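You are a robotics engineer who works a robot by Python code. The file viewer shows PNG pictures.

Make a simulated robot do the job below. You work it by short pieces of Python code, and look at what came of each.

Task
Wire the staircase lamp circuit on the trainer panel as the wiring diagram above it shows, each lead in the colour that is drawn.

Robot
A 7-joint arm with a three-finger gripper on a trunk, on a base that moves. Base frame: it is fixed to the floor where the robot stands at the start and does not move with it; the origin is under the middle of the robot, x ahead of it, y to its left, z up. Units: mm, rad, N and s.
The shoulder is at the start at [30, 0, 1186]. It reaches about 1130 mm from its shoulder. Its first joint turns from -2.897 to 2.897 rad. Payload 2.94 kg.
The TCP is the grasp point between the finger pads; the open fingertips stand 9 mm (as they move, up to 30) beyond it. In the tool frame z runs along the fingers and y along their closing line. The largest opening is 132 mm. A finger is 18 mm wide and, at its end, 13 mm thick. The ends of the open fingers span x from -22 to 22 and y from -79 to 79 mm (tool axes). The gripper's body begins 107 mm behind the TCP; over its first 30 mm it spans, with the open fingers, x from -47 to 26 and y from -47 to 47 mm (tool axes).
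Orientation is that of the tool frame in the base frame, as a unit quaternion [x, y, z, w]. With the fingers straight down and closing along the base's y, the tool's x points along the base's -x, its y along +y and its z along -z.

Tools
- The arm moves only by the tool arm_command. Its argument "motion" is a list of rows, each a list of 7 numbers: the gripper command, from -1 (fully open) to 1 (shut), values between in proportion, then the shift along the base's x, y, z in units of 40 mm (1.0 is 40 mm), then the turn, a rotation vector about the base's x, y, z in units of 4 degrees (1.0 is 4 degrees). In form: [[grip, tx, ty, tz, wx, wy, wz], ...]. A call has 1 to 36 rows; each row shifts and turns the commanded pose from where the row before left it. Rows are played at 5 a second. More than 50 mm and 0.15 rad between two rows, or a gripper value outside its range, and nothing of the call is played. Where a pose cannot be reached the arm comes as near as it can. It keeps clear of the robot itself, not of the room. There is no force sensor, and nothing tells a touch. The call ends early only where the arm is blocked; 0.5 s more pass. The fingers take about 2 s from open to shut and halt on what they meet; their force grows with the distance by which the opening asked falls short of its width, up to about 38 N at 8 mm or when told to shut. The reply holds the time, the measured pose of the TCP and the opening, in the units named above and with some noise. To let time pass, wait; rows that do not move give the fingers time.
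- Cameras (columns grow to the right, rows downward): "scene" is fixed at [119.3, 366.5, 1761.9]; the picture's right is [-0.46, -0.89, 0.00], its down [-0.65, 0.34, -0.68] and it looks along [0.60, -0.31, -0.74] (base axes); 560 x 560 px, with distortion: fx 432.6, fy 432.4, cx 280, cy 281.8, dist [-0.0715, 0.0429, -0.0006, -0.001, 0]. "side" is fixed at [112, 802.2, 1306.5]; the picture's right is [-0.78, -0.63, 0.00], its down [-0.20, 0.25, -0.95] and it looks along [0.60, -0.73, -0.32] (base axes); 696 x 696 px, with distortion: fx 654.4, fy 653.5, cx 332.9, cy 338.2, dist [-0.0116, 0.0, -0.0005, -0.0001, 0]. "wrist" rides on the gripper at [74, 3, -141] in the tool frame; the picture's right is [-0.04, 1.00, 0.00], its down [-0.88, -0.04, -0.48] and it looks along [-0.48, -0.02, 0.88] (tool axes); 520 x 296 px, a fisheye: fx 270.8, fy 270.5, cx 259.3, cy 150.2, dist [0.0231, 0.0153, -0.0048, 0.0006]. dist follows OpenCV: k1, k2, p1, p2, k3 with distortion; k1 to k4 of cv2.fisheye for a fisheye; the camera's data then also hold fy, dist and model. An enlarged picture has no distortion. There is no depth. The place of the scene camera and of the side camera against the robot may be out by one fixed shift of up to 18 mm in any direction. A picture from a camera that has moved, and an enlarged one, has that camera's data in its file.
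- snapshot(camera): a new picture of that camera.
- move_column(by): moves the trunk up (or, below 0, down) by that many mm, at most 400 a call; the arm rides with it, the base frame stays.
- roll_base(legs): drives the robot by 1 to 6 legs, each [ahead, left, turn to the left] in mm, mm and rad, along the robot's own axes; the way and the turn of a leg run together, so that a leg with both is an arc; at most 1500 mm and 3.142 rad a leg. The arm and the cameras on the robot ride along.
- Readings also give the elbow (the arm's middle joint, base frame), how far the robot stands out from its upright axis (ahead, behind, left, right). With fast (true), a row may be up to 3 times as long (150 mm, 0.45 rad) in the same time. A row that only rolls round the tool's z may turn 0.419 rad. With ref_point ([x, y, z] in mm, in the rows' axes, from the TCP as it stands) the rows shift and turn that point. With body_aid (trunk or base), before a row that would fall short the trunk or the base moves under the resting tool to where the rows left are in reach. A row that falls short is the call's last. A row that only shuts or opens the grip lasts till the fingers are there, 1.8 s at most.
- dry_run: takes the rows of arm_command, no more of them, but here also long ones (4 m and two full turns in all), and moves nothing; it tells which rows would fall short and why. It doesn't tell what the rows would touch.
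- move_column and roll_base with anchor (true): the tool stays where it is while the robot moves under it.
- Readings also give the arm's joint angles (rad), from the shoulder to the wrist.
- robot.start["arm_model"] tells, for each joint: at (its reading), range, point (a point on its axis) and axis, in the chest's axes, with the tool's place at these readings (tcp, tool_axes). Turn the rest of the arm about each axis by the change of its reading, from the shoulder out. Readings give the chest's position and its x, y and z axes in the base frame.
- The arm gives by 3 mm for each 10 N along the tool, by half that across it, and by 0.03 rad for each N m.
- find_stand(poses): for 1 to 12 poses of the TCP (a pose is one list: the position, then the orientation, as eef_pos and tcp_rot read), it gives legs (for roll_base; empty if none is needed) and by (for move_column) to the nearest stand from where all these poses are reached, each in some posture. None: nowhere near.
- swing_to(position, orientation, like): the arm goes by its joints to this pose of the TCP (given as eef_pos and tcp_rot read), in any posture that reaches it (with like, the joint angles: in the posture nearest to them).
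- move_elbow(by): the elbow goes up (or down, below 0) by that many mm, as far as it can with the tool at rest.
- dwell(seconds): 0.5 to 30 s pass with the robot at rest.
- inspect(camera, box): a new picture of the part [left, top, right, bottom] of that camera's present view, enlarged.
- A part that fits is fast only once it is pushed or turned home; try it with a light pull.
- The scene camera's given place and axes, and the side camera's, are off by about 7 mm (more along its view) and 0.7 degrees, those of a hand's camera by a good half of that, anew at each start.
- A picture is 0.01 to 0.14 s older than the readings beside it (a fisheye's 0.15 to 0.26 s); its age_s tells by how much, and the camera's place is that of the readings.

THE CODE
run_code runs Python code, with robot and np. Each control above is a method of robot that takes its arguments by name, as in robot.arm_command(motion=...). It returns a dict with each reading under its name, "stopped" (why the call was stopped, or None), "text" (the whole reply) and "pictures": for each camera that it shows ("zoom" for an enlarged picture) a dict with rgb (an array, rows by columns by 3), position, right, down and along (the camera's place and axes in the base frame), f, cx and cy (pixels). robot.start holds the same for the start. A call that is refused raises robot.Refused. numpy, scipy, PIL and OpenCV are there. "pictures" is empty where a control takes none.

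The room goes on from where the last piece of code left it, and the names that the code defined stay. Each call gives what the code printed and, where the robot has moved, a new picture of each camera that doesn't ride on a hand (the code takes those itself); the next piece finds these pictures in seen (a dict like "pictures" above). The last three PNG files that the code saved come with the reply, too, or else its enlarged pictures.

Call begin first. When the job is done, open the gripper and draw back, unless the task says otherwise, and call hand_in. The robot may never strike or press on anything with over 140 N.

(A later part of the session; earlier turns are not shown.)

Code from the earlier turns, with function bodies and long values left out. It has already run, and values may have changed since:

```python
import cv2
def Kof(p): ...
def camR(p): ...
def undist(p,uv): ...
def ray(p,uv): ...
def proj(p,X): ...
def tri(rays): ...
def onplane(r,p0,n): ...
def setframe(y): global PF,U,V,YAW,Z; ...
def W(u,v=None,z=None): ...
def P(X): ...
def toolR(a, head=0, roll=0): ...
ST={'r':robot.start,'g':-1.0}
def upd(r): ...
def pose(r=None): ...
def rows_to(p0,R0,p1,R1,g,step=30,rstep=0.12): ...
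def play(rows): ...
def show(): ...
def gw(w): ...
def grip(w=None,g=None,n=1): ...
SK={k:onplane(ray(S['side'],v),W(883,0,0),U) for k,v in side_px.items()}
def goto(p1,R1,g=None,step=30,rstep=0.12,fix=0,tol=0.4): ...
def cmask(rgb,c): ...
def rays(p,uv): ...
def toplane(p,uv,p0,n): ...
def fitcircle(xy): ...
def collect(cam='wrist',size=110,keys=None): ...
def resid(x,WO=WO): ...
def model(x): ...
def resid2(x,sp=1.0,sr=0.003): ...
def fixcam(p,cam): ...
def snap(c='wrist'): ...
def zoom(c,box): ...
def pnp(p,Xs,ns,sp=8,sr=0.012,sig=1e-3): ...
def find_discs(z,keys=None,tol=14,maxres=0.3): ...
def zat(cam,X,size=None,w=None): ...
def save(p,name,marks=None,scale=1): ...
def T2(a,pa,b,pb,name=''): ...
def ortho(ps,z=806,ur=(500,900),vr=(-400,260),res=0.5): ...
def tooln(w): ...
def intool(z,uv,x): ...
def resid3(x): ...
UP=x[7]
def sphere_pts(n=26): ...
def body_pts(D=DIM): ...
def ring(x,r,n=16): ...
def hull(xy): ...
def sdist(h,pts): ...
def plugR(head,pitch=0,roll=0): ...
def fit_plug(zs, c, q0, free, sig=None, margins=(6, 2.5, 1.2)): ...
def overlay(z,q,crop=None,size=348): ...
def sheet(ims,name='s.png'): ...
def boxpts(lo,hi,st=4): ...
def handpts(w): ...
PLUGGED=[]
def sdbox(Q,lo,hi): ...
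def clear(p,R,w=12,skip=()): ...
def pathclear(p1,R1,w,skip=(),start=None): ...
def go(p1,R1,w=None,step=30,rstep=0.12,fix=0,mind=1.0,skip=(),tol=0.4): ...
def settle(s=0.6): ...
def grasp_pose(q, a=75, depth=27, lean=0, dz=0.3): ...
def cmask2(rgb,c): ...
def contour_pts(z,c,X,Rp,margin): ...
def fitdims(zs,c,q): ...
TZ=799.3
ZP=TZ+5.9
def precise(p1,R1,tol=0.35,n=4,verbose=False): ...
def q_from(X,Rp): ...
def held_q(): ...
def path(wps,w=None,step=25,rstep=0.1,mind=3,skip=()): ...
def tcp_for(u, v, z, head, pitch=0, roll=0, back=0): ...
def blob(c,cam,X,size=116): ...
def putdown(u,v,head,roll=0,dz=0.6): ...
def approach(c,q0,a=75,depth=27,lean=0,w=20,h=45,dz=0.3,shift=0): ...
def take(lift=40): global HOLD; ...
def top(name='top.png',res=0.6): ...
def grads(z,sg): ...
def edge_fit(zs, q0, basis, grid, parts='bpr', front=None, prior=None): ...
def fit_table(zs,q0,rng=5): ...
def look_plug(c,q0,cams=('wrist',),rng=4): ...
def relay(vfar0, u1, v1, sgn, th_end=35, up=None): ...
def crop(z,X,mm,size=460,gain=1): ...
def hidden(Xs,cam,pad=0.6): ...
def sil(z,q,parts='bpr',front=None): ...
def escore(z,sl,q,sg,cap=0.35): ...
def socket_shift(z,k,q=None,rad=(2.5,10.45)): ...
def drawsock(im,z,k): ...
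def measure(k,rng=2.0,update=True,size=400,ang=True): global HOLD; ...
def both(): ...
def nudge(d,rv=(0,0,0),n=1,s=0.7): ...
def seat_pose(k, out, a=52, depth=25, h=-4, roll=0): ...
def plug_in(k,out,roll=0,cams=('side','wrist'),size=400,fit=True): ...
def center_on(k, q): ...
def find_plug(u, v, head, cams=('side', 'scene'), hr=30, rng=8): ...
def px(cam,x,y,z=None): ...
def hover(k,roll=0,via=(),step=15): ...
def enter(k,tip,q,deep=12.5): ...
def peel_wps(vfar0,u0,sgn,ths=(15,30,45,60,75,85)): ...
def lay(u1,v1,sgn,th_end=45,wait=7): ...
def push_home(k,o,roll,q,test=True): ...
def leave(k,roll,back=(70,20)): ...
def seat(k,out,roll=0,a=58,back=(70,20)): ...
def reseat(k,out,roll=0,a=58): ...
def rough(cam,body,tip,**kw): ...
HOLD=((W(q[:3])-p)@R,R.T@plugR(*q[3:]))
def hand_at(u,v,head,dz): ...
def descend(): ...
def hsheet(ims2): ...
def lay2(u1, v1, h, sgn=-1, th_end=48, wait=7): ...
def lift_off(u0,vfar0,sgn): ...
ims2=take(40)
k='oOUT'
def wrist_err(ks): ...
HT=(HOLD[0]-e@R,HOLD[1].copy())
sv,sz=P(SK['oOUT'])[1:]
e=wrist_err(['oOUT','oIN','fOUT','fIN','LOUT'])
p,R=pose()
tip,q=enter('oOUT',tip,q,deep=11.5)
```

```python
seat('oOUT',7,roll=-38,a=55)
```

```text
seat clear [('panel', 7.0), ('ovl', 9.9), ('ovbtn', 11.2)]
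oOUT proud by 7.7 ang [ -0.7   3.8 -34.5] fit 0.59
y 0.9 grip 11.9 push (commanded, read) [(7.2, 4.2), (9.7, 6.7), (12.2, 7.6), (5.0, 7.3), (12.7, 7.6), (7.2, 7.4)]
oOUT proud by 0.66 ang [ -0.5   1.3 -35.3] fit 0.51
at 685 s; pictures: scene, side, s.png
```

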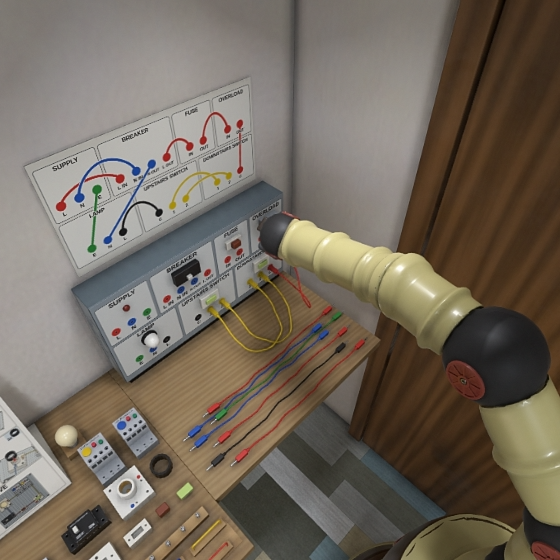

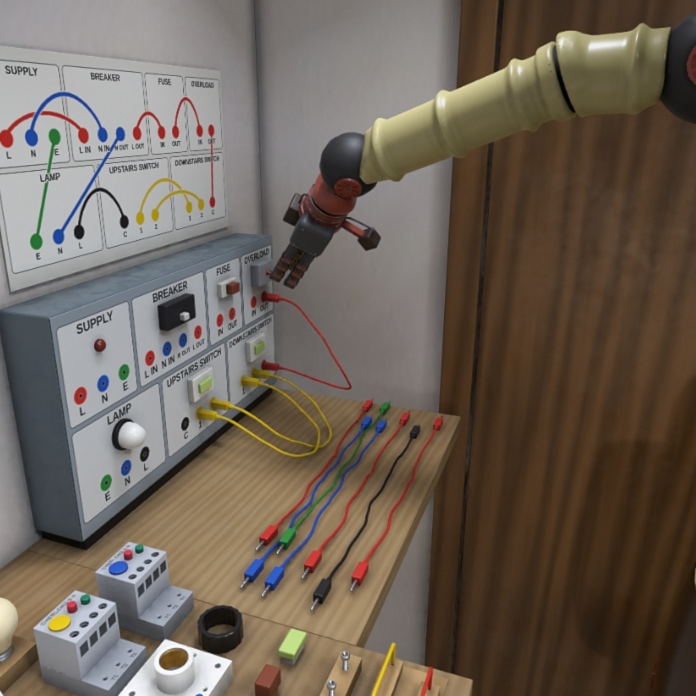

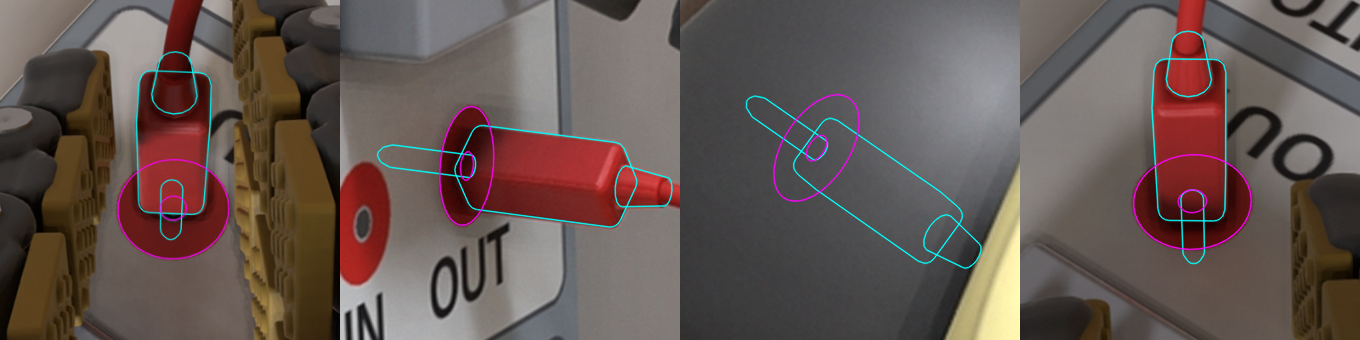

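```python
go(W(640,-230,1100),toolR(65,-20));go(W(580,-240,950),toolR(75,-90))
q,z=approach('k',[580,-279,ZP,-90,0,0],a=75,depth=27,w=19,h=40)
descend();ims2=take(35)
path(peel_wps(136,582,-1),step=20)
lift_off(582,125,-1);settle(1);sheet(ims2)
```

```text
seen [ 580.295 -277.621  805.2    -90.099    0.       0.   ] 0.56 0
seen [ 580.456 -277.562  805.2    -90.297    0.       0.   ] 0.57 0
down err [-1.  -1.5  0.9] y 0.7 fit 0.56
before [ 579.9   -278.149  805.2    -89.62     0.       0.   ] 0.51 0
grip 12.3
grip 12.3 held [-25.276   0.     36.914] [-0.967  0.     0.254]
at 714 s; pictures: scene, side, s.png
```

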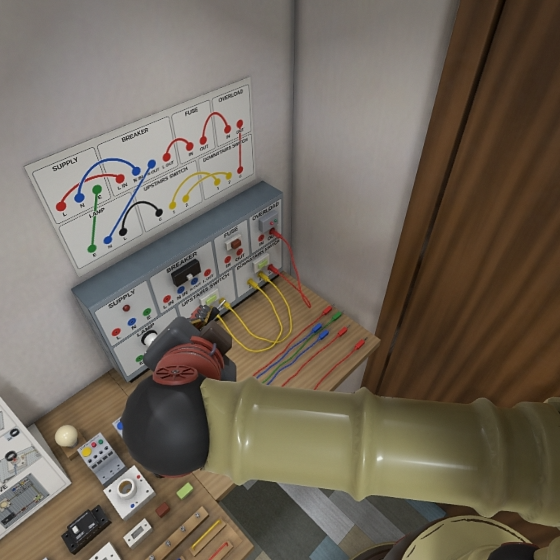

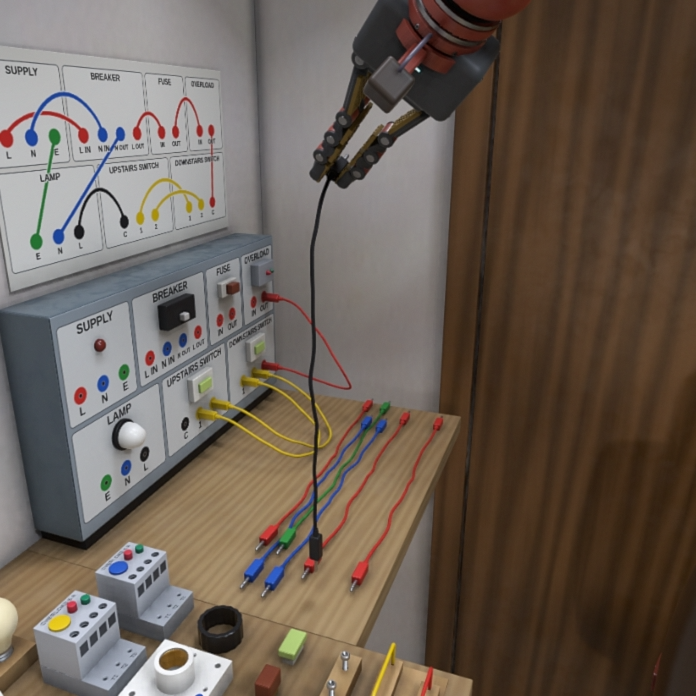

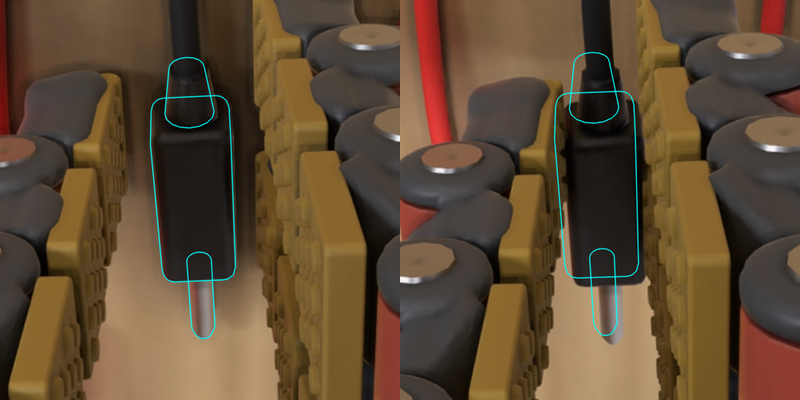

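```python
def lay3(u1,v1,h,th_end=68,wait=7):
    e=np.array([np.cos(np.radians(h)),np.sin(np.radians(h))]);G=np.array([u1,v1]);hd=-90
    T=G+56*e+[-8,-40]
    path([tcp_for(*T,ZP+455,hd,pitch=20,roll=38,back=38)],step=6);settle(wait)
    zt=TZ+422
    path([tcp_for(*T,zt+3,hd,pitch=20,roll=35,back=38),tcp_for(*(T-15*e),zt-5,hd,pitch=20,roll=35,back=38),tcp_for(*(T-50*e),zt-20,hd,pitch=20,roll=30,back=38),
          tcp_for(*(G+[-5,-30]-e*372*np.cos(np.radians(78))),ZP+372*np.sin(np.radians(78)),hd,pitch=20,roll=25,back=38),
          tcp_for(*(G+[-5,-30]-e*372*np.cos(np.radians(th_end))),ZP+365*np.sin(np.radians(th_end)),hd+10,pitch=18,roll=18,back=38)],step=7)
lay3(745,135,20)
tip,q=hover('upC',0,via=[tcp_for(620,30,1080,-60,pitch=10,back=38),tcp_for(660,-15,990,-30,back=38),tcp_for(750,-32,920,0,back=38)]);both()
```

```text
clear at 14 in [('toggle', 2.3), ('brk', 6.9), ('panel', 9.2)]
sock shift [-0.02 -0.08] 0.74 | fit 0.29 d [ 0.59 -0.5   0.57 -0.87  1.24] | tip-socket [-6.45 -0.47 -1.13] ang [-0.8  1.2]
at 745 s; pictures: scene, side, s.png
```

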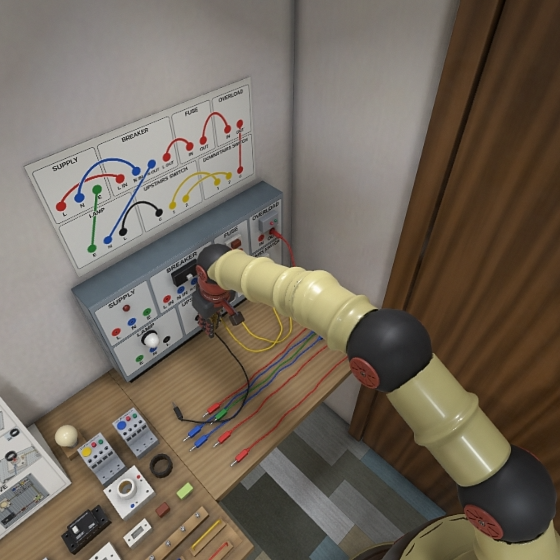

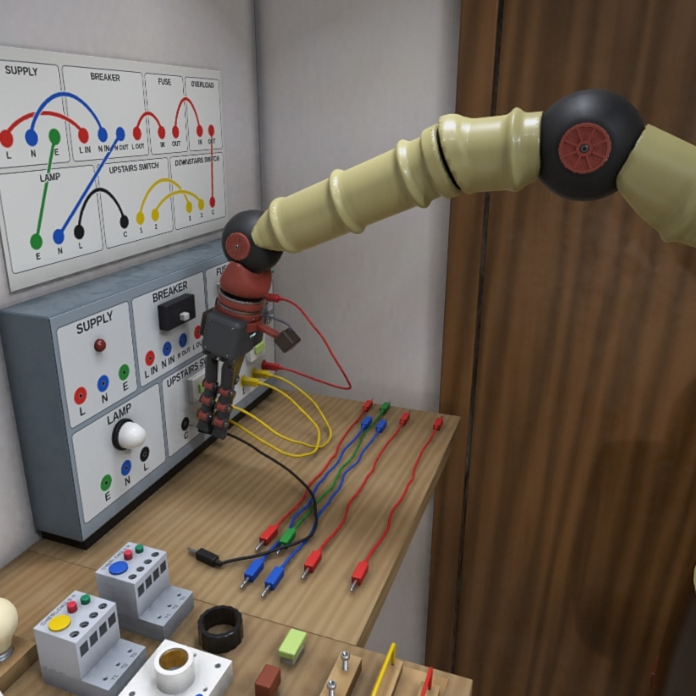

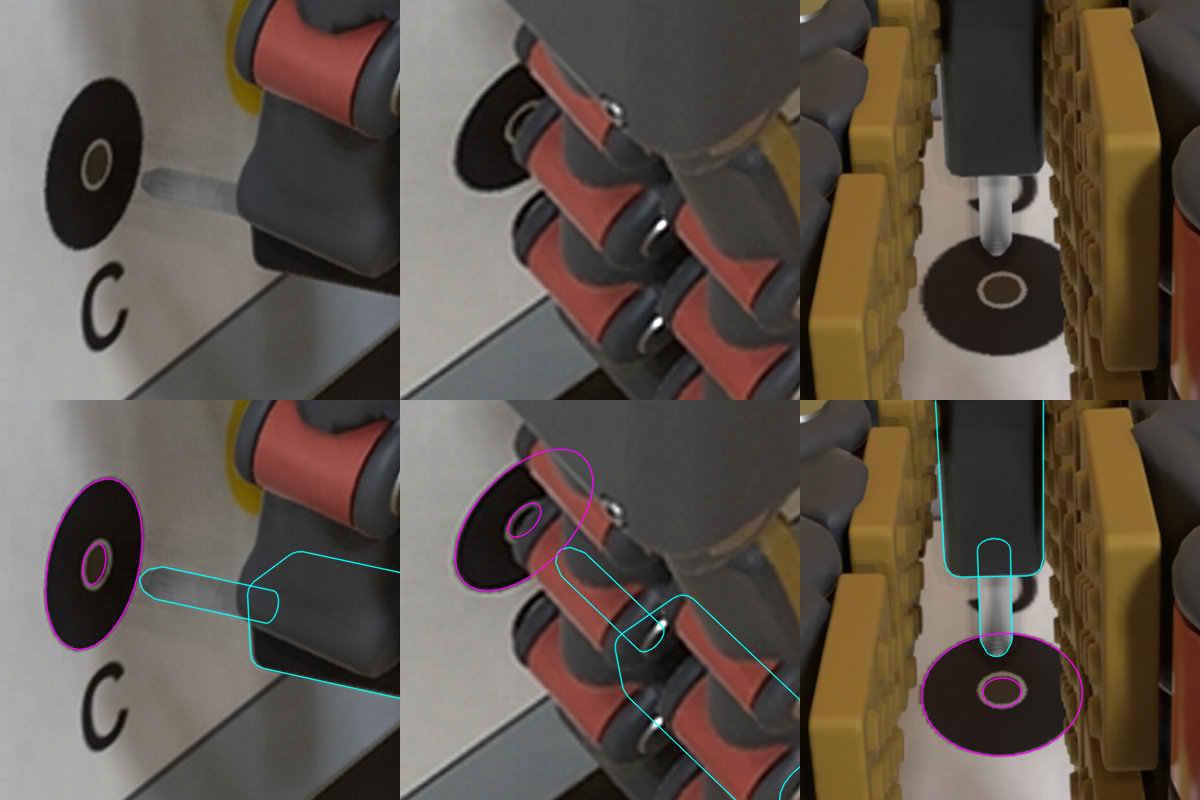

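```python
tip,q=enter('upC',tip,q,deep=12)
seat('upC',18-tip[0],roll=0);ims0=ST['ims']
q,ims=rough('side',(208,557),(189,550))
print(clear(*grasp_pose(q),21,skip=('table',)))
go(W(740,60,1000),toolR(70,0));go(W(735,140,930),toolR(75,q[3]))
q,z=approach('k',q,a=75,depth=27.5,w=21,h=40)
sheet([ims0[0],ims0[2],cv2.resize(ims[1],(340,340)),overlay(zat('wrist',W(q[:3])-25*plugR(q[3])[:,0],110),q,None,340)])
```

```text
sock shift [ 0.88 -0.27] 0.77 | fit 0.35 d [-0.15  0.61  0.66  0.    0.  ] | tip-socket [-2.42 -0.25  1.13] ang [-0.8  1.2]
sock shift [-0.65  0.29] 0.74 | fit 0.35 d [ 0.82 -0.2  -0.39  0.    0.  ] | tip-socket [-3.12  0.35 -0.16] ang [-0.8  1.2]
clear [('toggle', 1.9), ('brk', 6.3), ('panel', 12.4)]
cmd 8.1 read [ 7.528 -0.111  0.   ]
sock shift [ 0.67 -0.78] 0.84 | fit 0.35 d [0.09 0.21 0.22 0.   0.  ] | tip-socket [4.59 0.1  0.24] ang [-1.1  1.4]
cmd 15.1 read [13.076 -1.477  0.2  ]
sock shift [ 0.18 -0.11] 0.61 | fit 0.28 d [ 1.2   0.35 -0.18  0.    0.  ] | tip-socket [11.15 -0.77 -0.14] ang [-0.8  1.2]
seat clear [('plug_up1', 5.8), ('panel', 6.3), ('swU', 19.1)]
upC proud by 7.79 ang [-1.5  3.1 -1.2] fit 0.45
y 1.5 grip 11.9 push (commanded, read) [(7.3, 1.4), (9.8, 4.3), (12.3, 6.6), (5.1, 6.4), (12.8, 6.7), (7.3, 6.7)]
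upC proud by 0.46 ang [-0.9  1.  -1. ] fit 0.61
found [745.3 151.8 805.2 -15.    0.    0. ] 0.66
[('contactors', 19.2), ('ring', 34.7), ('lamp', 128.6)]
seen [744.901 151.353 805.2   -15.193   0.      0.   ] 0.55 0
seen [744.876 150.918 805.2   -15.566   0.      0.   ] 0.52 0
at 783 s; pictures: scene, side, s.png
```

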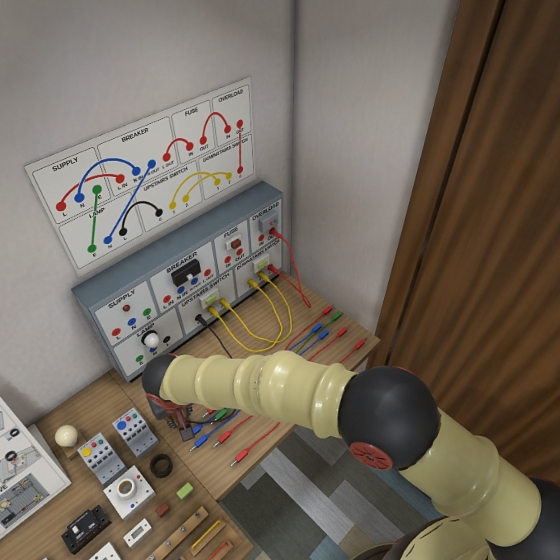

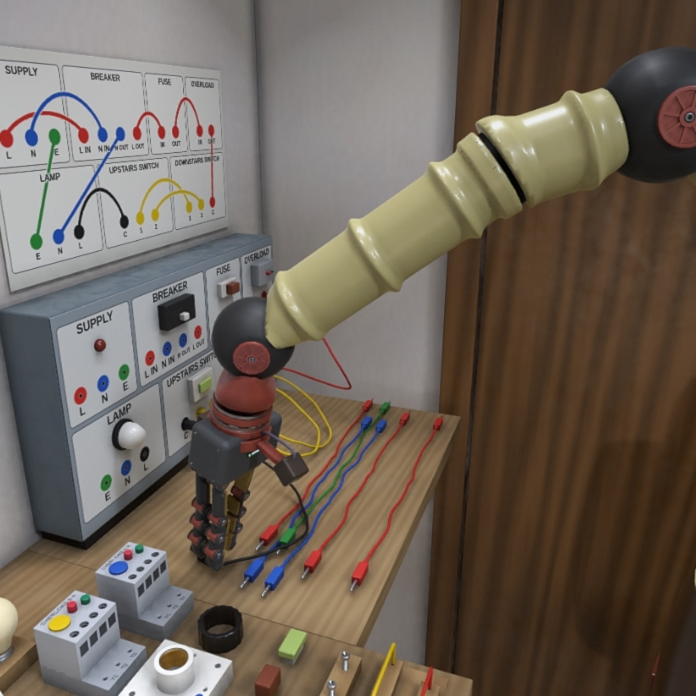

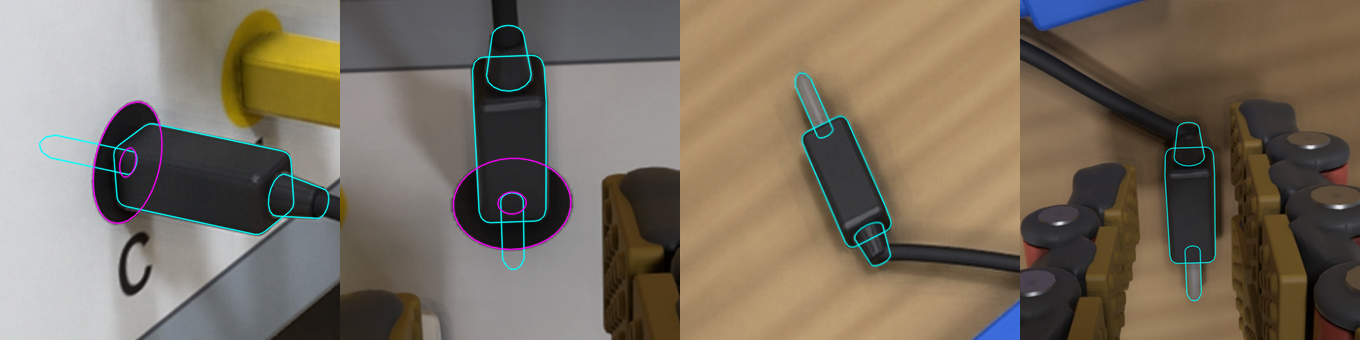

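```python
ST['ap']=ST['ap'][:3]+(26.5,)+ST['ap'][4:]
descend();ims2=take(40)
k='lampL';print([(ro,[clear(*tcp_for(UP-d,*P(SK[k])[1:],0,roll=ro))[0] for d in (0,6)]) for ro in (0,5,10,15,20)])
tip,q=hover(k,12,via=[tcp_for(770,120,885,-10),tcp_for(800,75,885,0,roll=8)]);hsheet(ims2)
```

```text
down err [0.3 0.4 0.6] y 1.7 fit 0.53
before [746.034 152.118 805.2   -15.191   0.      0.   ] 0.52 0
grip 11.8
grip 11.8 held [-25.366   0.     36.948] [-0.967  0.     0.254]
[(0, [('lamp', 0.0), ('lamp', 0.0)]), (5, [('lamp', 1.4), ('lamp', 3.2)]), (10, [('lamp', 3.8), ('lamp', 5.8)]), (15, [('brk', 5.2), ('lamp', 9.0)]), (20, [('toggle', 2.7), ('toggle', 8.3)])]
clear at 14 in [('lamp', 6.8), ('brk', 8.9), ('panel', 9.3)]
sock shift [ 0.81 -0.54] 0.85 | fit 0.27 d [-0.14 -0.53  1.44 -0.23  0.55] | tip-socket [-8.75  1.32 -0.36] ang [-0.3  0.4]
at 796 s; pictures: scene, side, s.png
```

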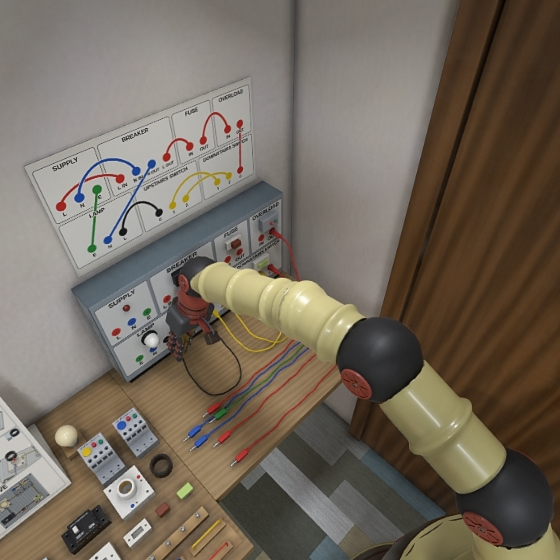

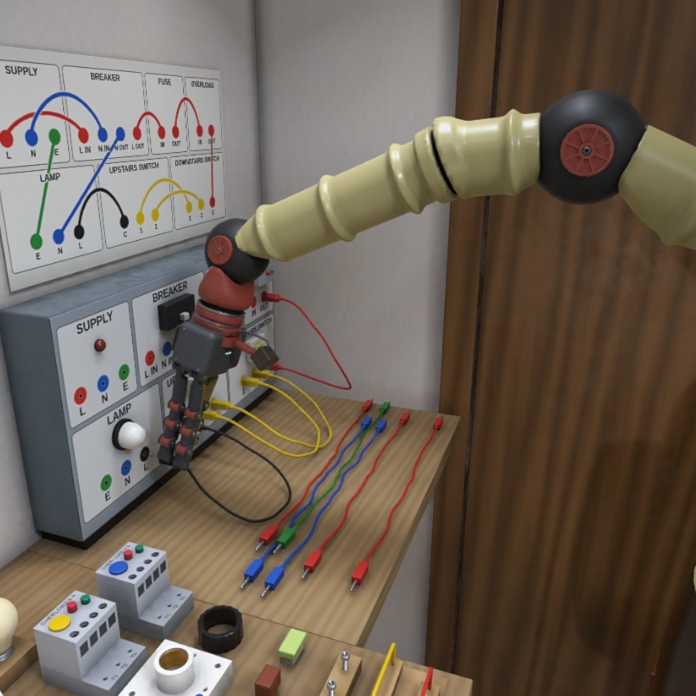

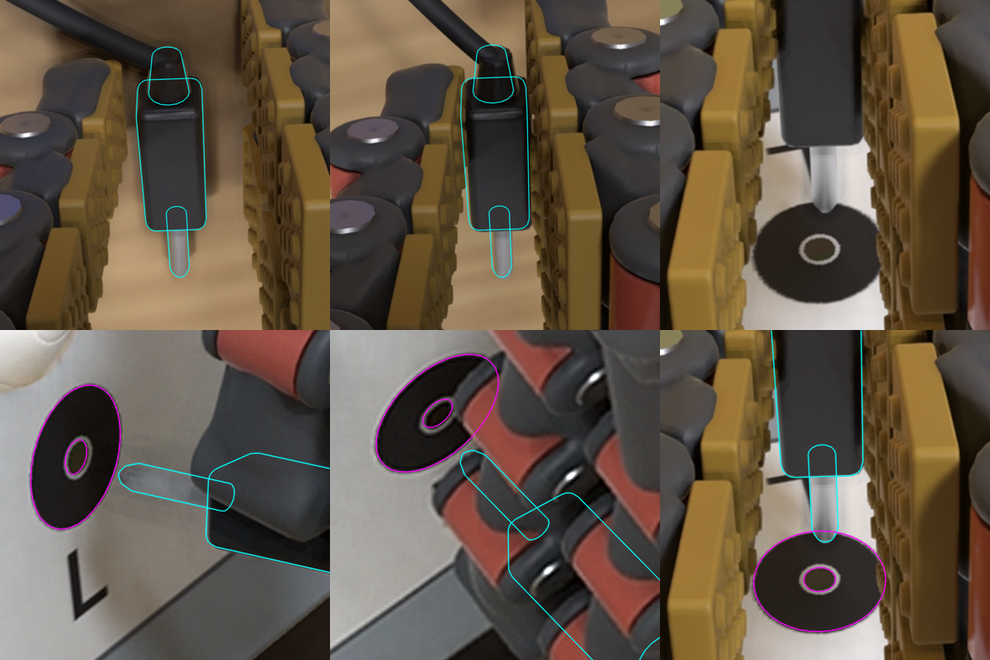

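```python
tip,q=enter('lampL',tip,q,deep=12.5)
seat('lampL',18-tip[0],roll=12)
go(W(680,-50,1100),toolR(65,0));go(W(560,-320,1080),toolR(70,-20));settle();top()
```

```text
sock shift [-0.82  0.37] 0.77 | fit 0.39 d [0.12 0.9  0.05 0.   0.  ] | tip-socket [-2.23 -0.05  0.49] ang [-0.3  0.4]
clear [('lamp', 7.5), ('brk', 8.7), ('panel', 10.7)]
cmd 7.2 read [ 6.049 -0.791 -0.5  ]
sock shift [ 1.86 -1.36] 0.79 | fit 0.41 d [-0.19  0.49  0.12  0.    0.  ] | tip-socket [ 3.64 -0.11  0.19] ang [-0.2  0.5]
cmd 14.7 read [13.315 -0.083 -0.5  ]
sock shift [0.63 0.27] 0.75 | fit 0.3 d [-0.24 -0.13  0.03  0.    0.  ] | tip-socket [10.81 -0.27 -0.06] ang [-0.4  0.3]
seat clear [('lamp', 5.4), ('panel', 6.3), ('brk', 51.6)]
lampL proud by 7.4 ang [-1.7  2.8  9.3] fit 0.41
y 1.3 grip 12.0 push (commanded, read) [(6.9, 3.0), (9.4, 5.6), (11.9, 7.6), (4.7, 7.3), (12.4, 7.7), (6.9, 7.6)]
lampL proud by 0.69 ang [-1.3  0.7  8.7] fit 0.64
at 831 s; pictures: scene, side, s.png, top.png
```

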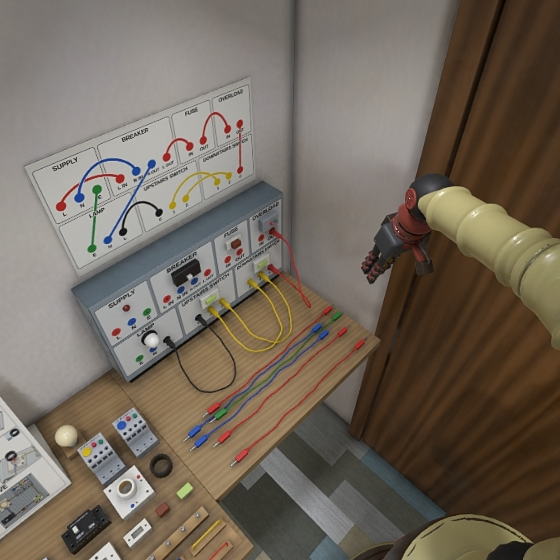

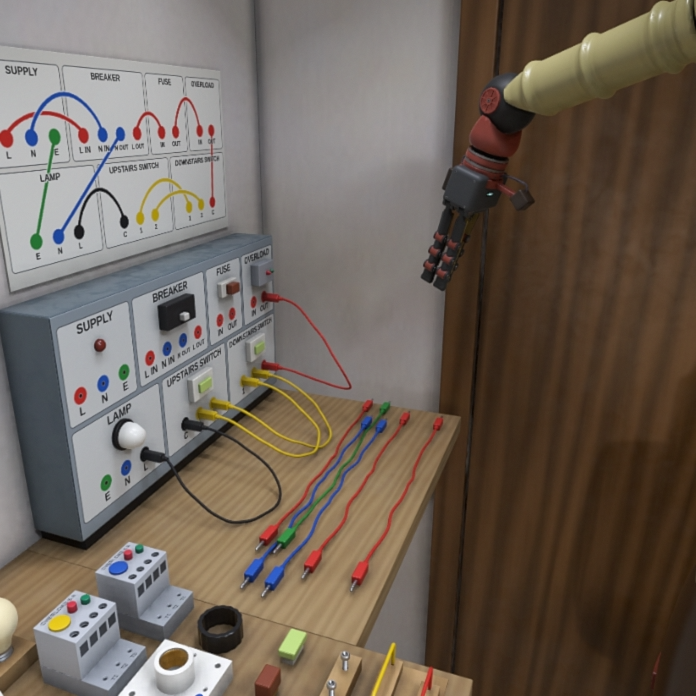

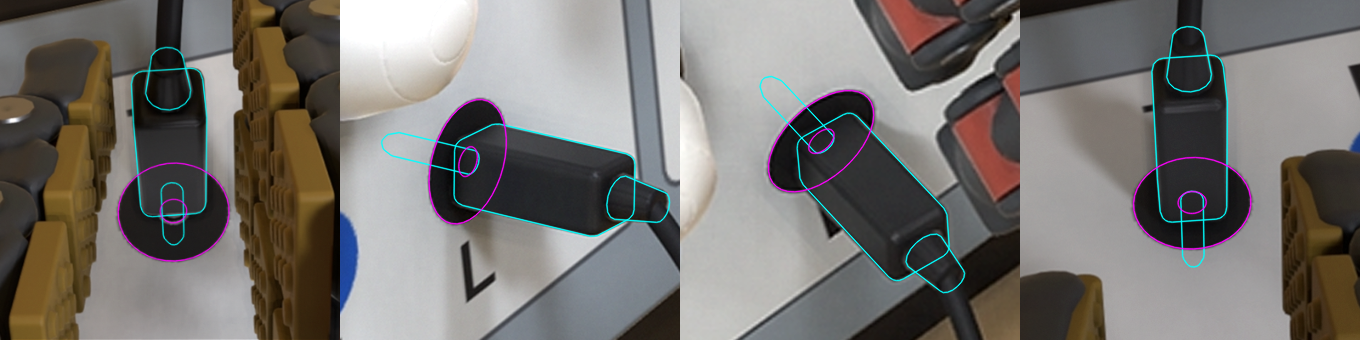

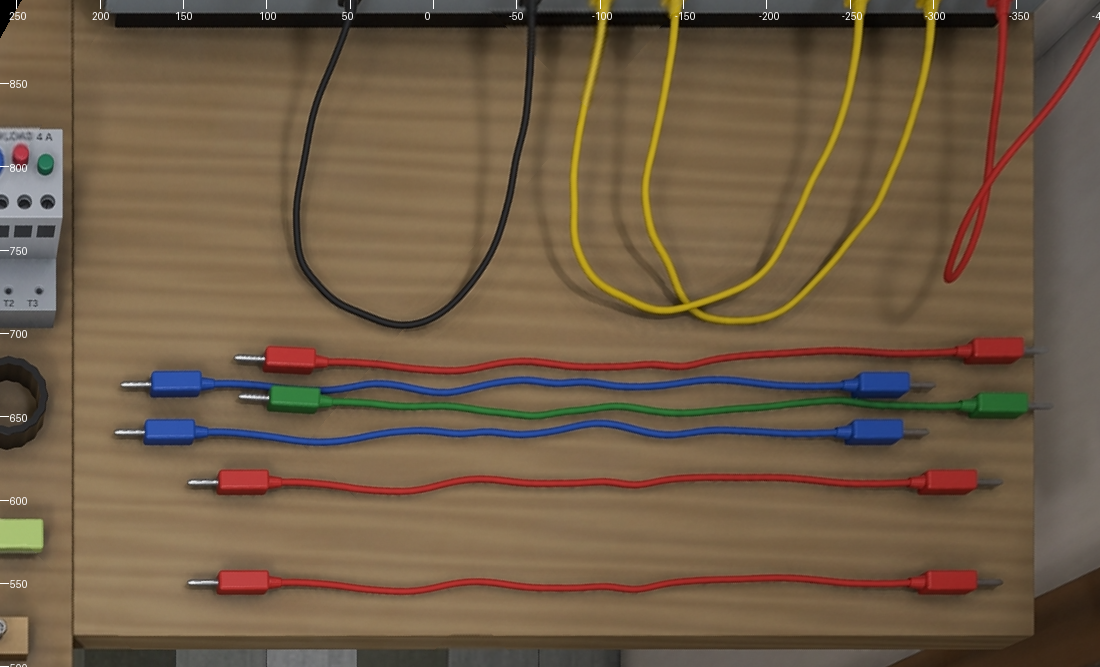

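```python
go(W(620,0,1020),toolR(70,30));go(W(640,120,930),toolR(75,90))
q,z=approach('b',[640,174,ZP,90,0,0],a=75,depth=27.5,w=19,h=40)
descend();ims2=take(30)
path(peel_wps(-242,635,1),step=20)
path([tcp_for(638,-232,ZP+400,90,pitch=20,roll=-38,back=38),tcp_for(640,-225,ZP+452,90,pitch=20,roll=-40,back=38),tcp_for(640,-205,ZP+490,80,pitch=20,roll=-40,back=38)],step=7)
def turn_top(u=690): path([tcp_for(660,-130,ZP+490,30,pitch=30,roll=-18,back=38),tcp_for(680,-50,ZP+490,-30,pitch=30,roll=18,back=38),tcp_for(u,20,ZP+490,-85,pitch=20,roll=38,back=38)],step=8,rstep=0.07)
turn_top();settle(1)
for k in ('NOUT','lampN'): print(k,[(ro,[clear(*tcp_for(UP-d,*P(SK[k])[1:],0,roll=ro))[0] for d in (6,)]) for ro in (-50,-40,-30,-20,0,10,20,30)])
sheet(ims2)
```

```text
seen [639.862 173.718 805.2    90.117   0.      0.   ] 0.63 0
seen [638.655 172.524 805.2    90.139   0.      0.   ] 0.63 0
down err [-1.6 -0.4 -0.1] y -1.1 fit 0.61
before [638.196 173.643 805.2    89.986   0.      0.   ] 0.61 0
grip 11.9
grip 11.9 held [-28.414   0.     35.988] [-0.965  0.     0.262]
NOUT [(-50, [('brk', 9.7)]), (-40, [('brk', 7.4)]), (-30, [('toggle', 1.6)]), (-20, [('toggle', 0.2)]), (0, [('toggle', -0.6)]), (10, [('toggle', -1.4)]), (20, [('toggle', -1.4)]), (30, [('brk', 2.1)])]
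lampN [(-50, [('lamp', 4.2)]), (-40, [('lamp', 2.7)]), (-30, [('lamp', 2.8)]), (-20, [('lamp', 3.7)]), (0, [('lamp', 0.0)]), (10, [('lamp', 0.0)]), (20, [('lamp', 0.0)]), (30, [('lamp', 0.0)])]
at 873 s; pictures: scene, side, s.png
```

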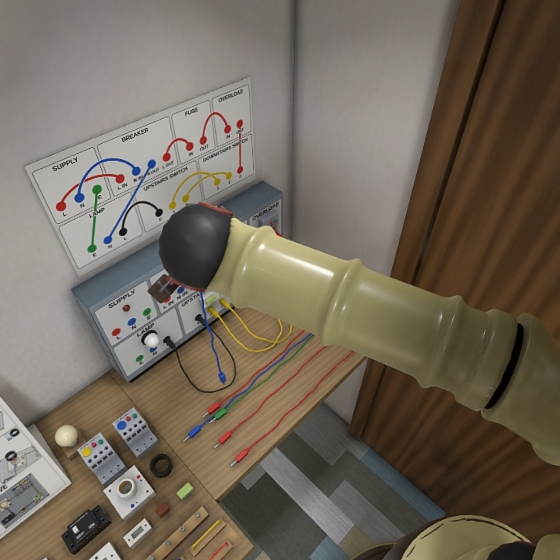

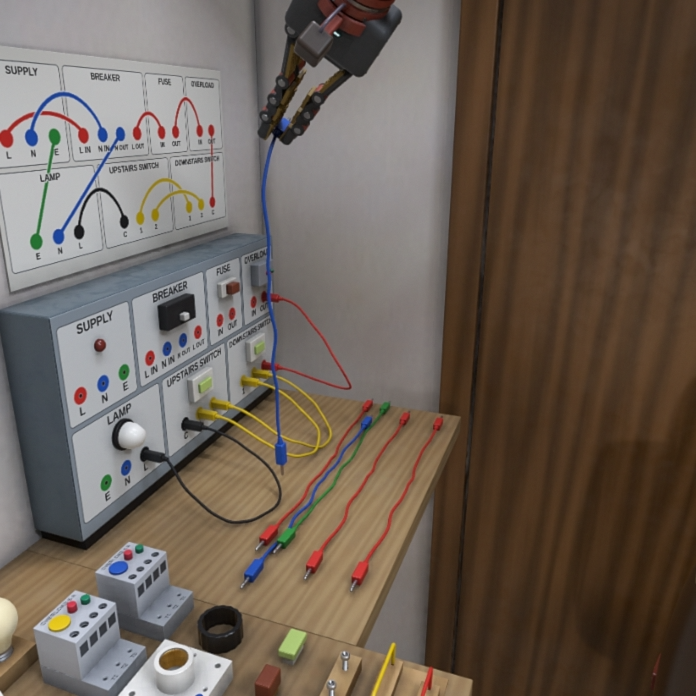

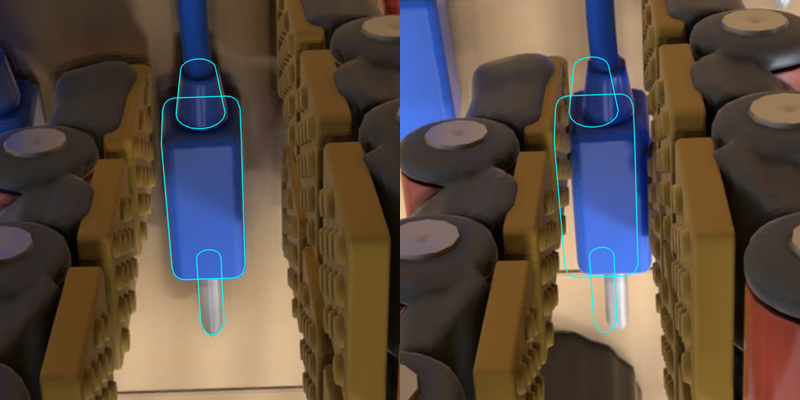

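```python
lay3(752,138,45,th_end=70)
tip,q=hover('NOUT',-38,via=[tcp_for(680,-20,1090,-55,pitch=10,back=38),tcp_for(740,-44,1030,-15,roll=-15,back=38)]);both()
```

```text
clear at 14 in [('brk', 5.1), ('toggle', 7.6), ('panel', 12.0)]
sock shift [-1.05 -1.03] 0.85 | fit 0.27 d [-0.16  0.01  0.02 -0.15  0.55] | tip-socket [-8.68 -0.03  0.12] ang [-0.3  0.4]
at 901 s; pictures: scene, side, s.png
```

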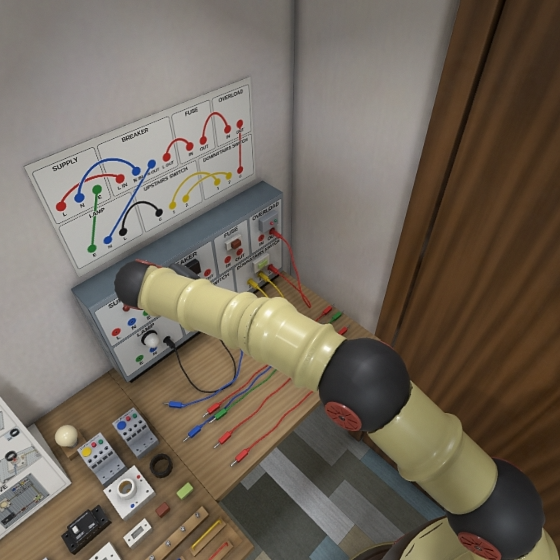

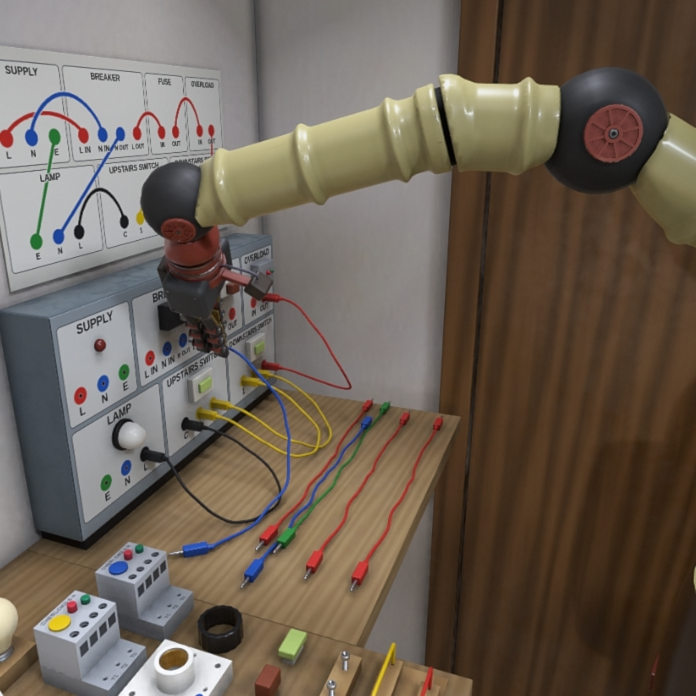

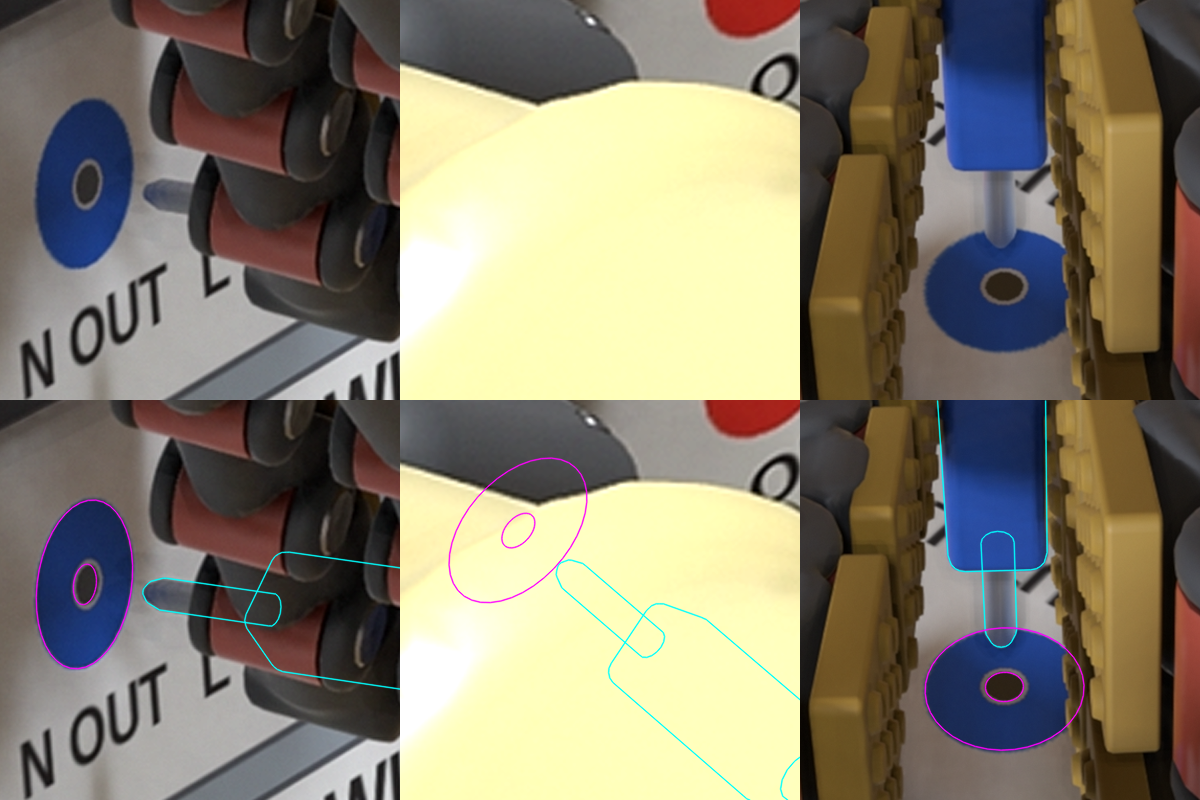

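```python
def enter(k,tip,q,deep=12.5):
    rv=np.array([0,q[4],-q[3]])
    if np.abs(rv).max()>1.8:
        sv,sz=P(SK[k])[1:];p1,R1=tcp_for(UP-25,sv,sz,0,roll=q[5]);go(p1,R1,step=3,rstep=0.03);settle(0.8);tip,q=measure(k)
    for i in range(5):
        nudge([-2.8-tip[0],-tip[1],-tip[2]],n=3);tip,q=measure(k,ang=False,rng=1.5)
        if np.hypot(tip[1],tip[2])<0.75 and tip[0]>-4.5: break
    else: both();raise Exception('not centred')
    c=clear(*tcp_for(UP-18+deep,*P(SK[k])[1:],0,roll=q[5]));print('clear',c)
    if c[0][1]<1.5: raise Exception('too close')
    p0=pose()[0];t0=tip[0];nudge([5-t0,-tip[1]*0.6,-tip[2]*0.6],n=6);adv=P(pose()[0]-p0);print('cmd',round(5-t0,1),'read',adv)
    if t0+adv[0]<2.3: measure(k,update=False,ang=False,rng=1.5);both();raise Exception('pin did not enter')
    nudge([deep-5,0,0],n=6);adv=P(pose()[0]-p0);print('cmd',round(deep-t0,1),'read',adv)
    tip,q=measure(k,update=False,ang=False,rng=1.0)
    if t0+adv[0]<deep-3.5: both();raise Exception('pin stuck')
    if abs(tip[0]-t0-adv[0])>2: tip=np.array([t0+adv[0]-0.5,0,0])
    return tip,q
tip,q=enter('NOUT',tip,q,deep=12.5)
seat('NOUT',18-tip[0],roll=-38);ims0=ST['ims']
go(W(720,40,1090),toolR(65,10));
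q,ims=rough('side',(196,549),(170,555),cams=('side',))
print(clear(*grasp_pose(q),21,skip=('table',)))
go(W(740,135,1000),toolR(75,q[3]));go(W(745,140,930),toolR(75,q[3]))
q,z=approach('b',q,a=75,depth=27.5,w=21,h=40)
sheet([ims0[0],ims0[2],cv2.resize(ims[0],(340,340)),overlay(zat('wrist',W(q[:3])-25*plugR(q[3])[:,0],110),q,None,340)])
```

```text
sock shift [-0.87 -0.52] 0.82 | fit 0.32 d [ 0.82  1.74 -0.27  0.    0.  ] | tip-socket [-3.01 -0.18 -0.15] ang [-0.3  0.4]
clear [('toggle', 5.9), ('brk', 6.8), ('panel', 14.2)]
cmd 8.0 read [9.058 1.707 0.7  ]
cmd 15.5 read [16.365  1.562  0.1  ]
sock shift [-1.36 -0.41] 0.84 | fit 0.12 d [-15.08   7.4   10.45   0.     0.  ] | tip-socket [-1.78  8.76 10.3 ] ang [-0.3  0.3]
seat clear [('panel', 6.3), ('brk', 11.1), ('toggle', 12.6)]
NOUT proud by 5.66 ang [ -0.7  -0.  -38.3] fit 0.49
y -2.8 grip 12.1 push (commanded, read) [(5.2, 1.3), (7.7, 2.8), (10.2, 6.6), (3.0, 7.0), (10.7, 6.2), (5.2, 6.1)]
NOUT proud by 0.9 ang [ -0.1  -1.3 -32.8] fit 0.65
found [766.9 155.6 805.2  37.6   0.    0. ] 0.73
[('contactors', 46.1), ('ring', 75.0), ('lamp', 82.8)]
seen [766.822 154.724 805.2    38.192   0.      0.   ] 0.66 0
seen [766.295 155.023 805.2    38.204   0.      0.   ] 0.64 0
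at 940 s; pictures: scene, side, s.png
```

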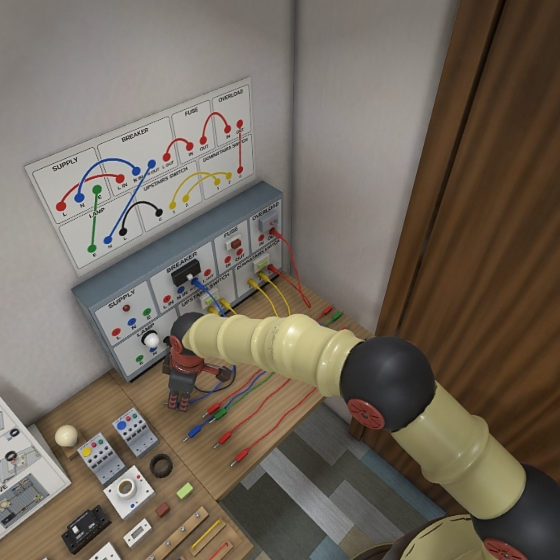

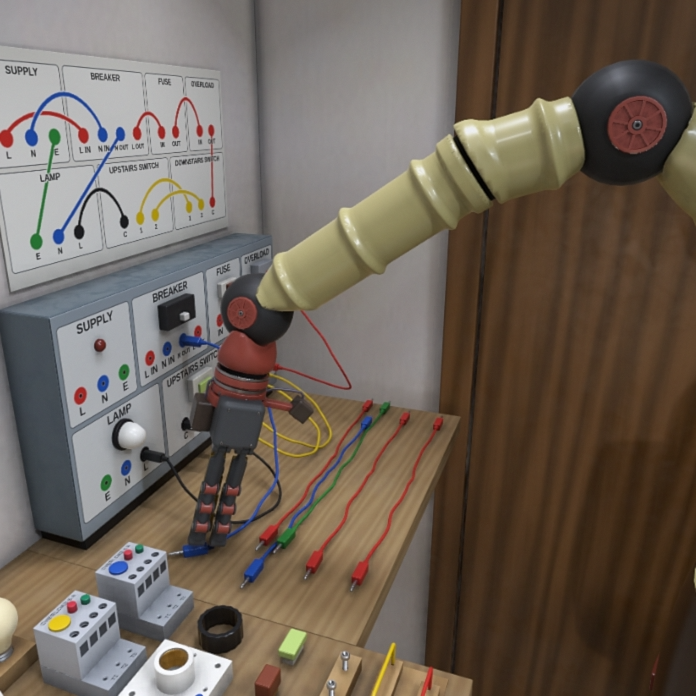

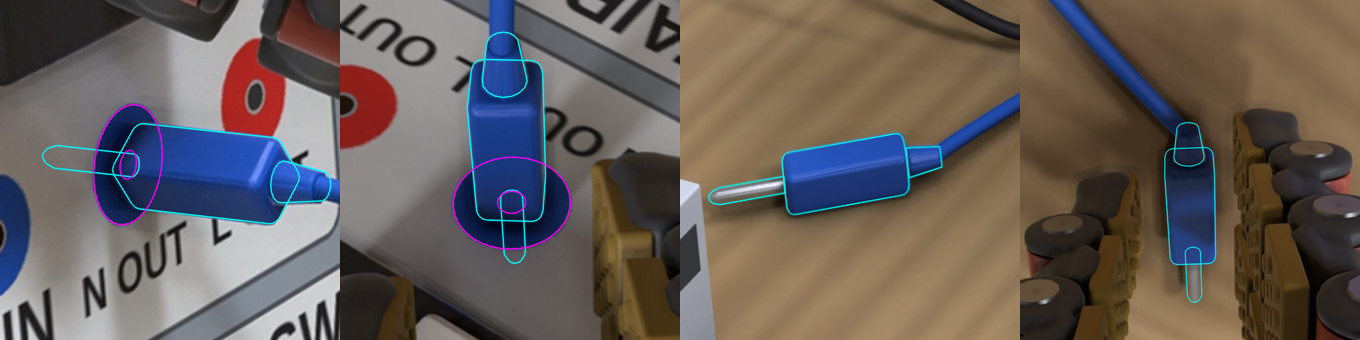

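```python
descend();ims2=take(40)
k='lampN';print([(ro,[clear(*tcp_for(UP-d,*P(SK[k])[1:],0,roll=ro))[0] for d in (6,8)]) for ro in (-50,-40,-30,-25,-20,-15)])
tip,q=hover(k,-22,via=[tcp_for(780,130,885,15,roll=-10)]);hsheet(ims2)
print([(a,clear(*seat_pose(k,0,a,roll=-22),w=20)) for a in (58,50,45)])
```

```text
down err [ 0.5 -0.7  1.1] y 1.2 fit 0.59
before [766.54  155.673 805.2    37.814   0.      0.   ] 0.59 0
grip 12.0
grip 12.0 held [-26.767   0.     36.436] [-0.965  0.     0.261]
[(-50, [('lamp', 2.8), ('lamp', 4.5)]), (-40, [('lamp', 1.2), ('lamp', 3.0)]), (-30, [('lamp', 1.2), ('lamp', 3.2)]), (-25, [('lamp', 1.9), ('lamp', 3.5)]), (-20, [('lamp', 2.0), ('lamp', 4.0)]), (-15, [('lamp', 2.5), ('lamp', 4.3)])]
clear at 14 in [('lamp', 0.0), ('panel', 10.5), ('plug_lampL', 14.6)]
sock shift [-0.34  0.71] 0.92 | fit 0.16 d [-0.62  0.71 -0.29  0.2   0.72] | tip-socket [-8.06 -0.48 -3.47] ang [0.1 0.6]
[(58, [('panel', 6.3), ('lamp', 7.7), ('plug_lampL', 7.8)]), (50, [('plug_lampL', 7.5), ('panel', 8.1), ('lamp', 12.7)]), (45, [('plug_lampL', 7.3), ('panel', 9.4), ('lamp', 15.6)])]
at 952 s; pictures: scene, side, s.png
```

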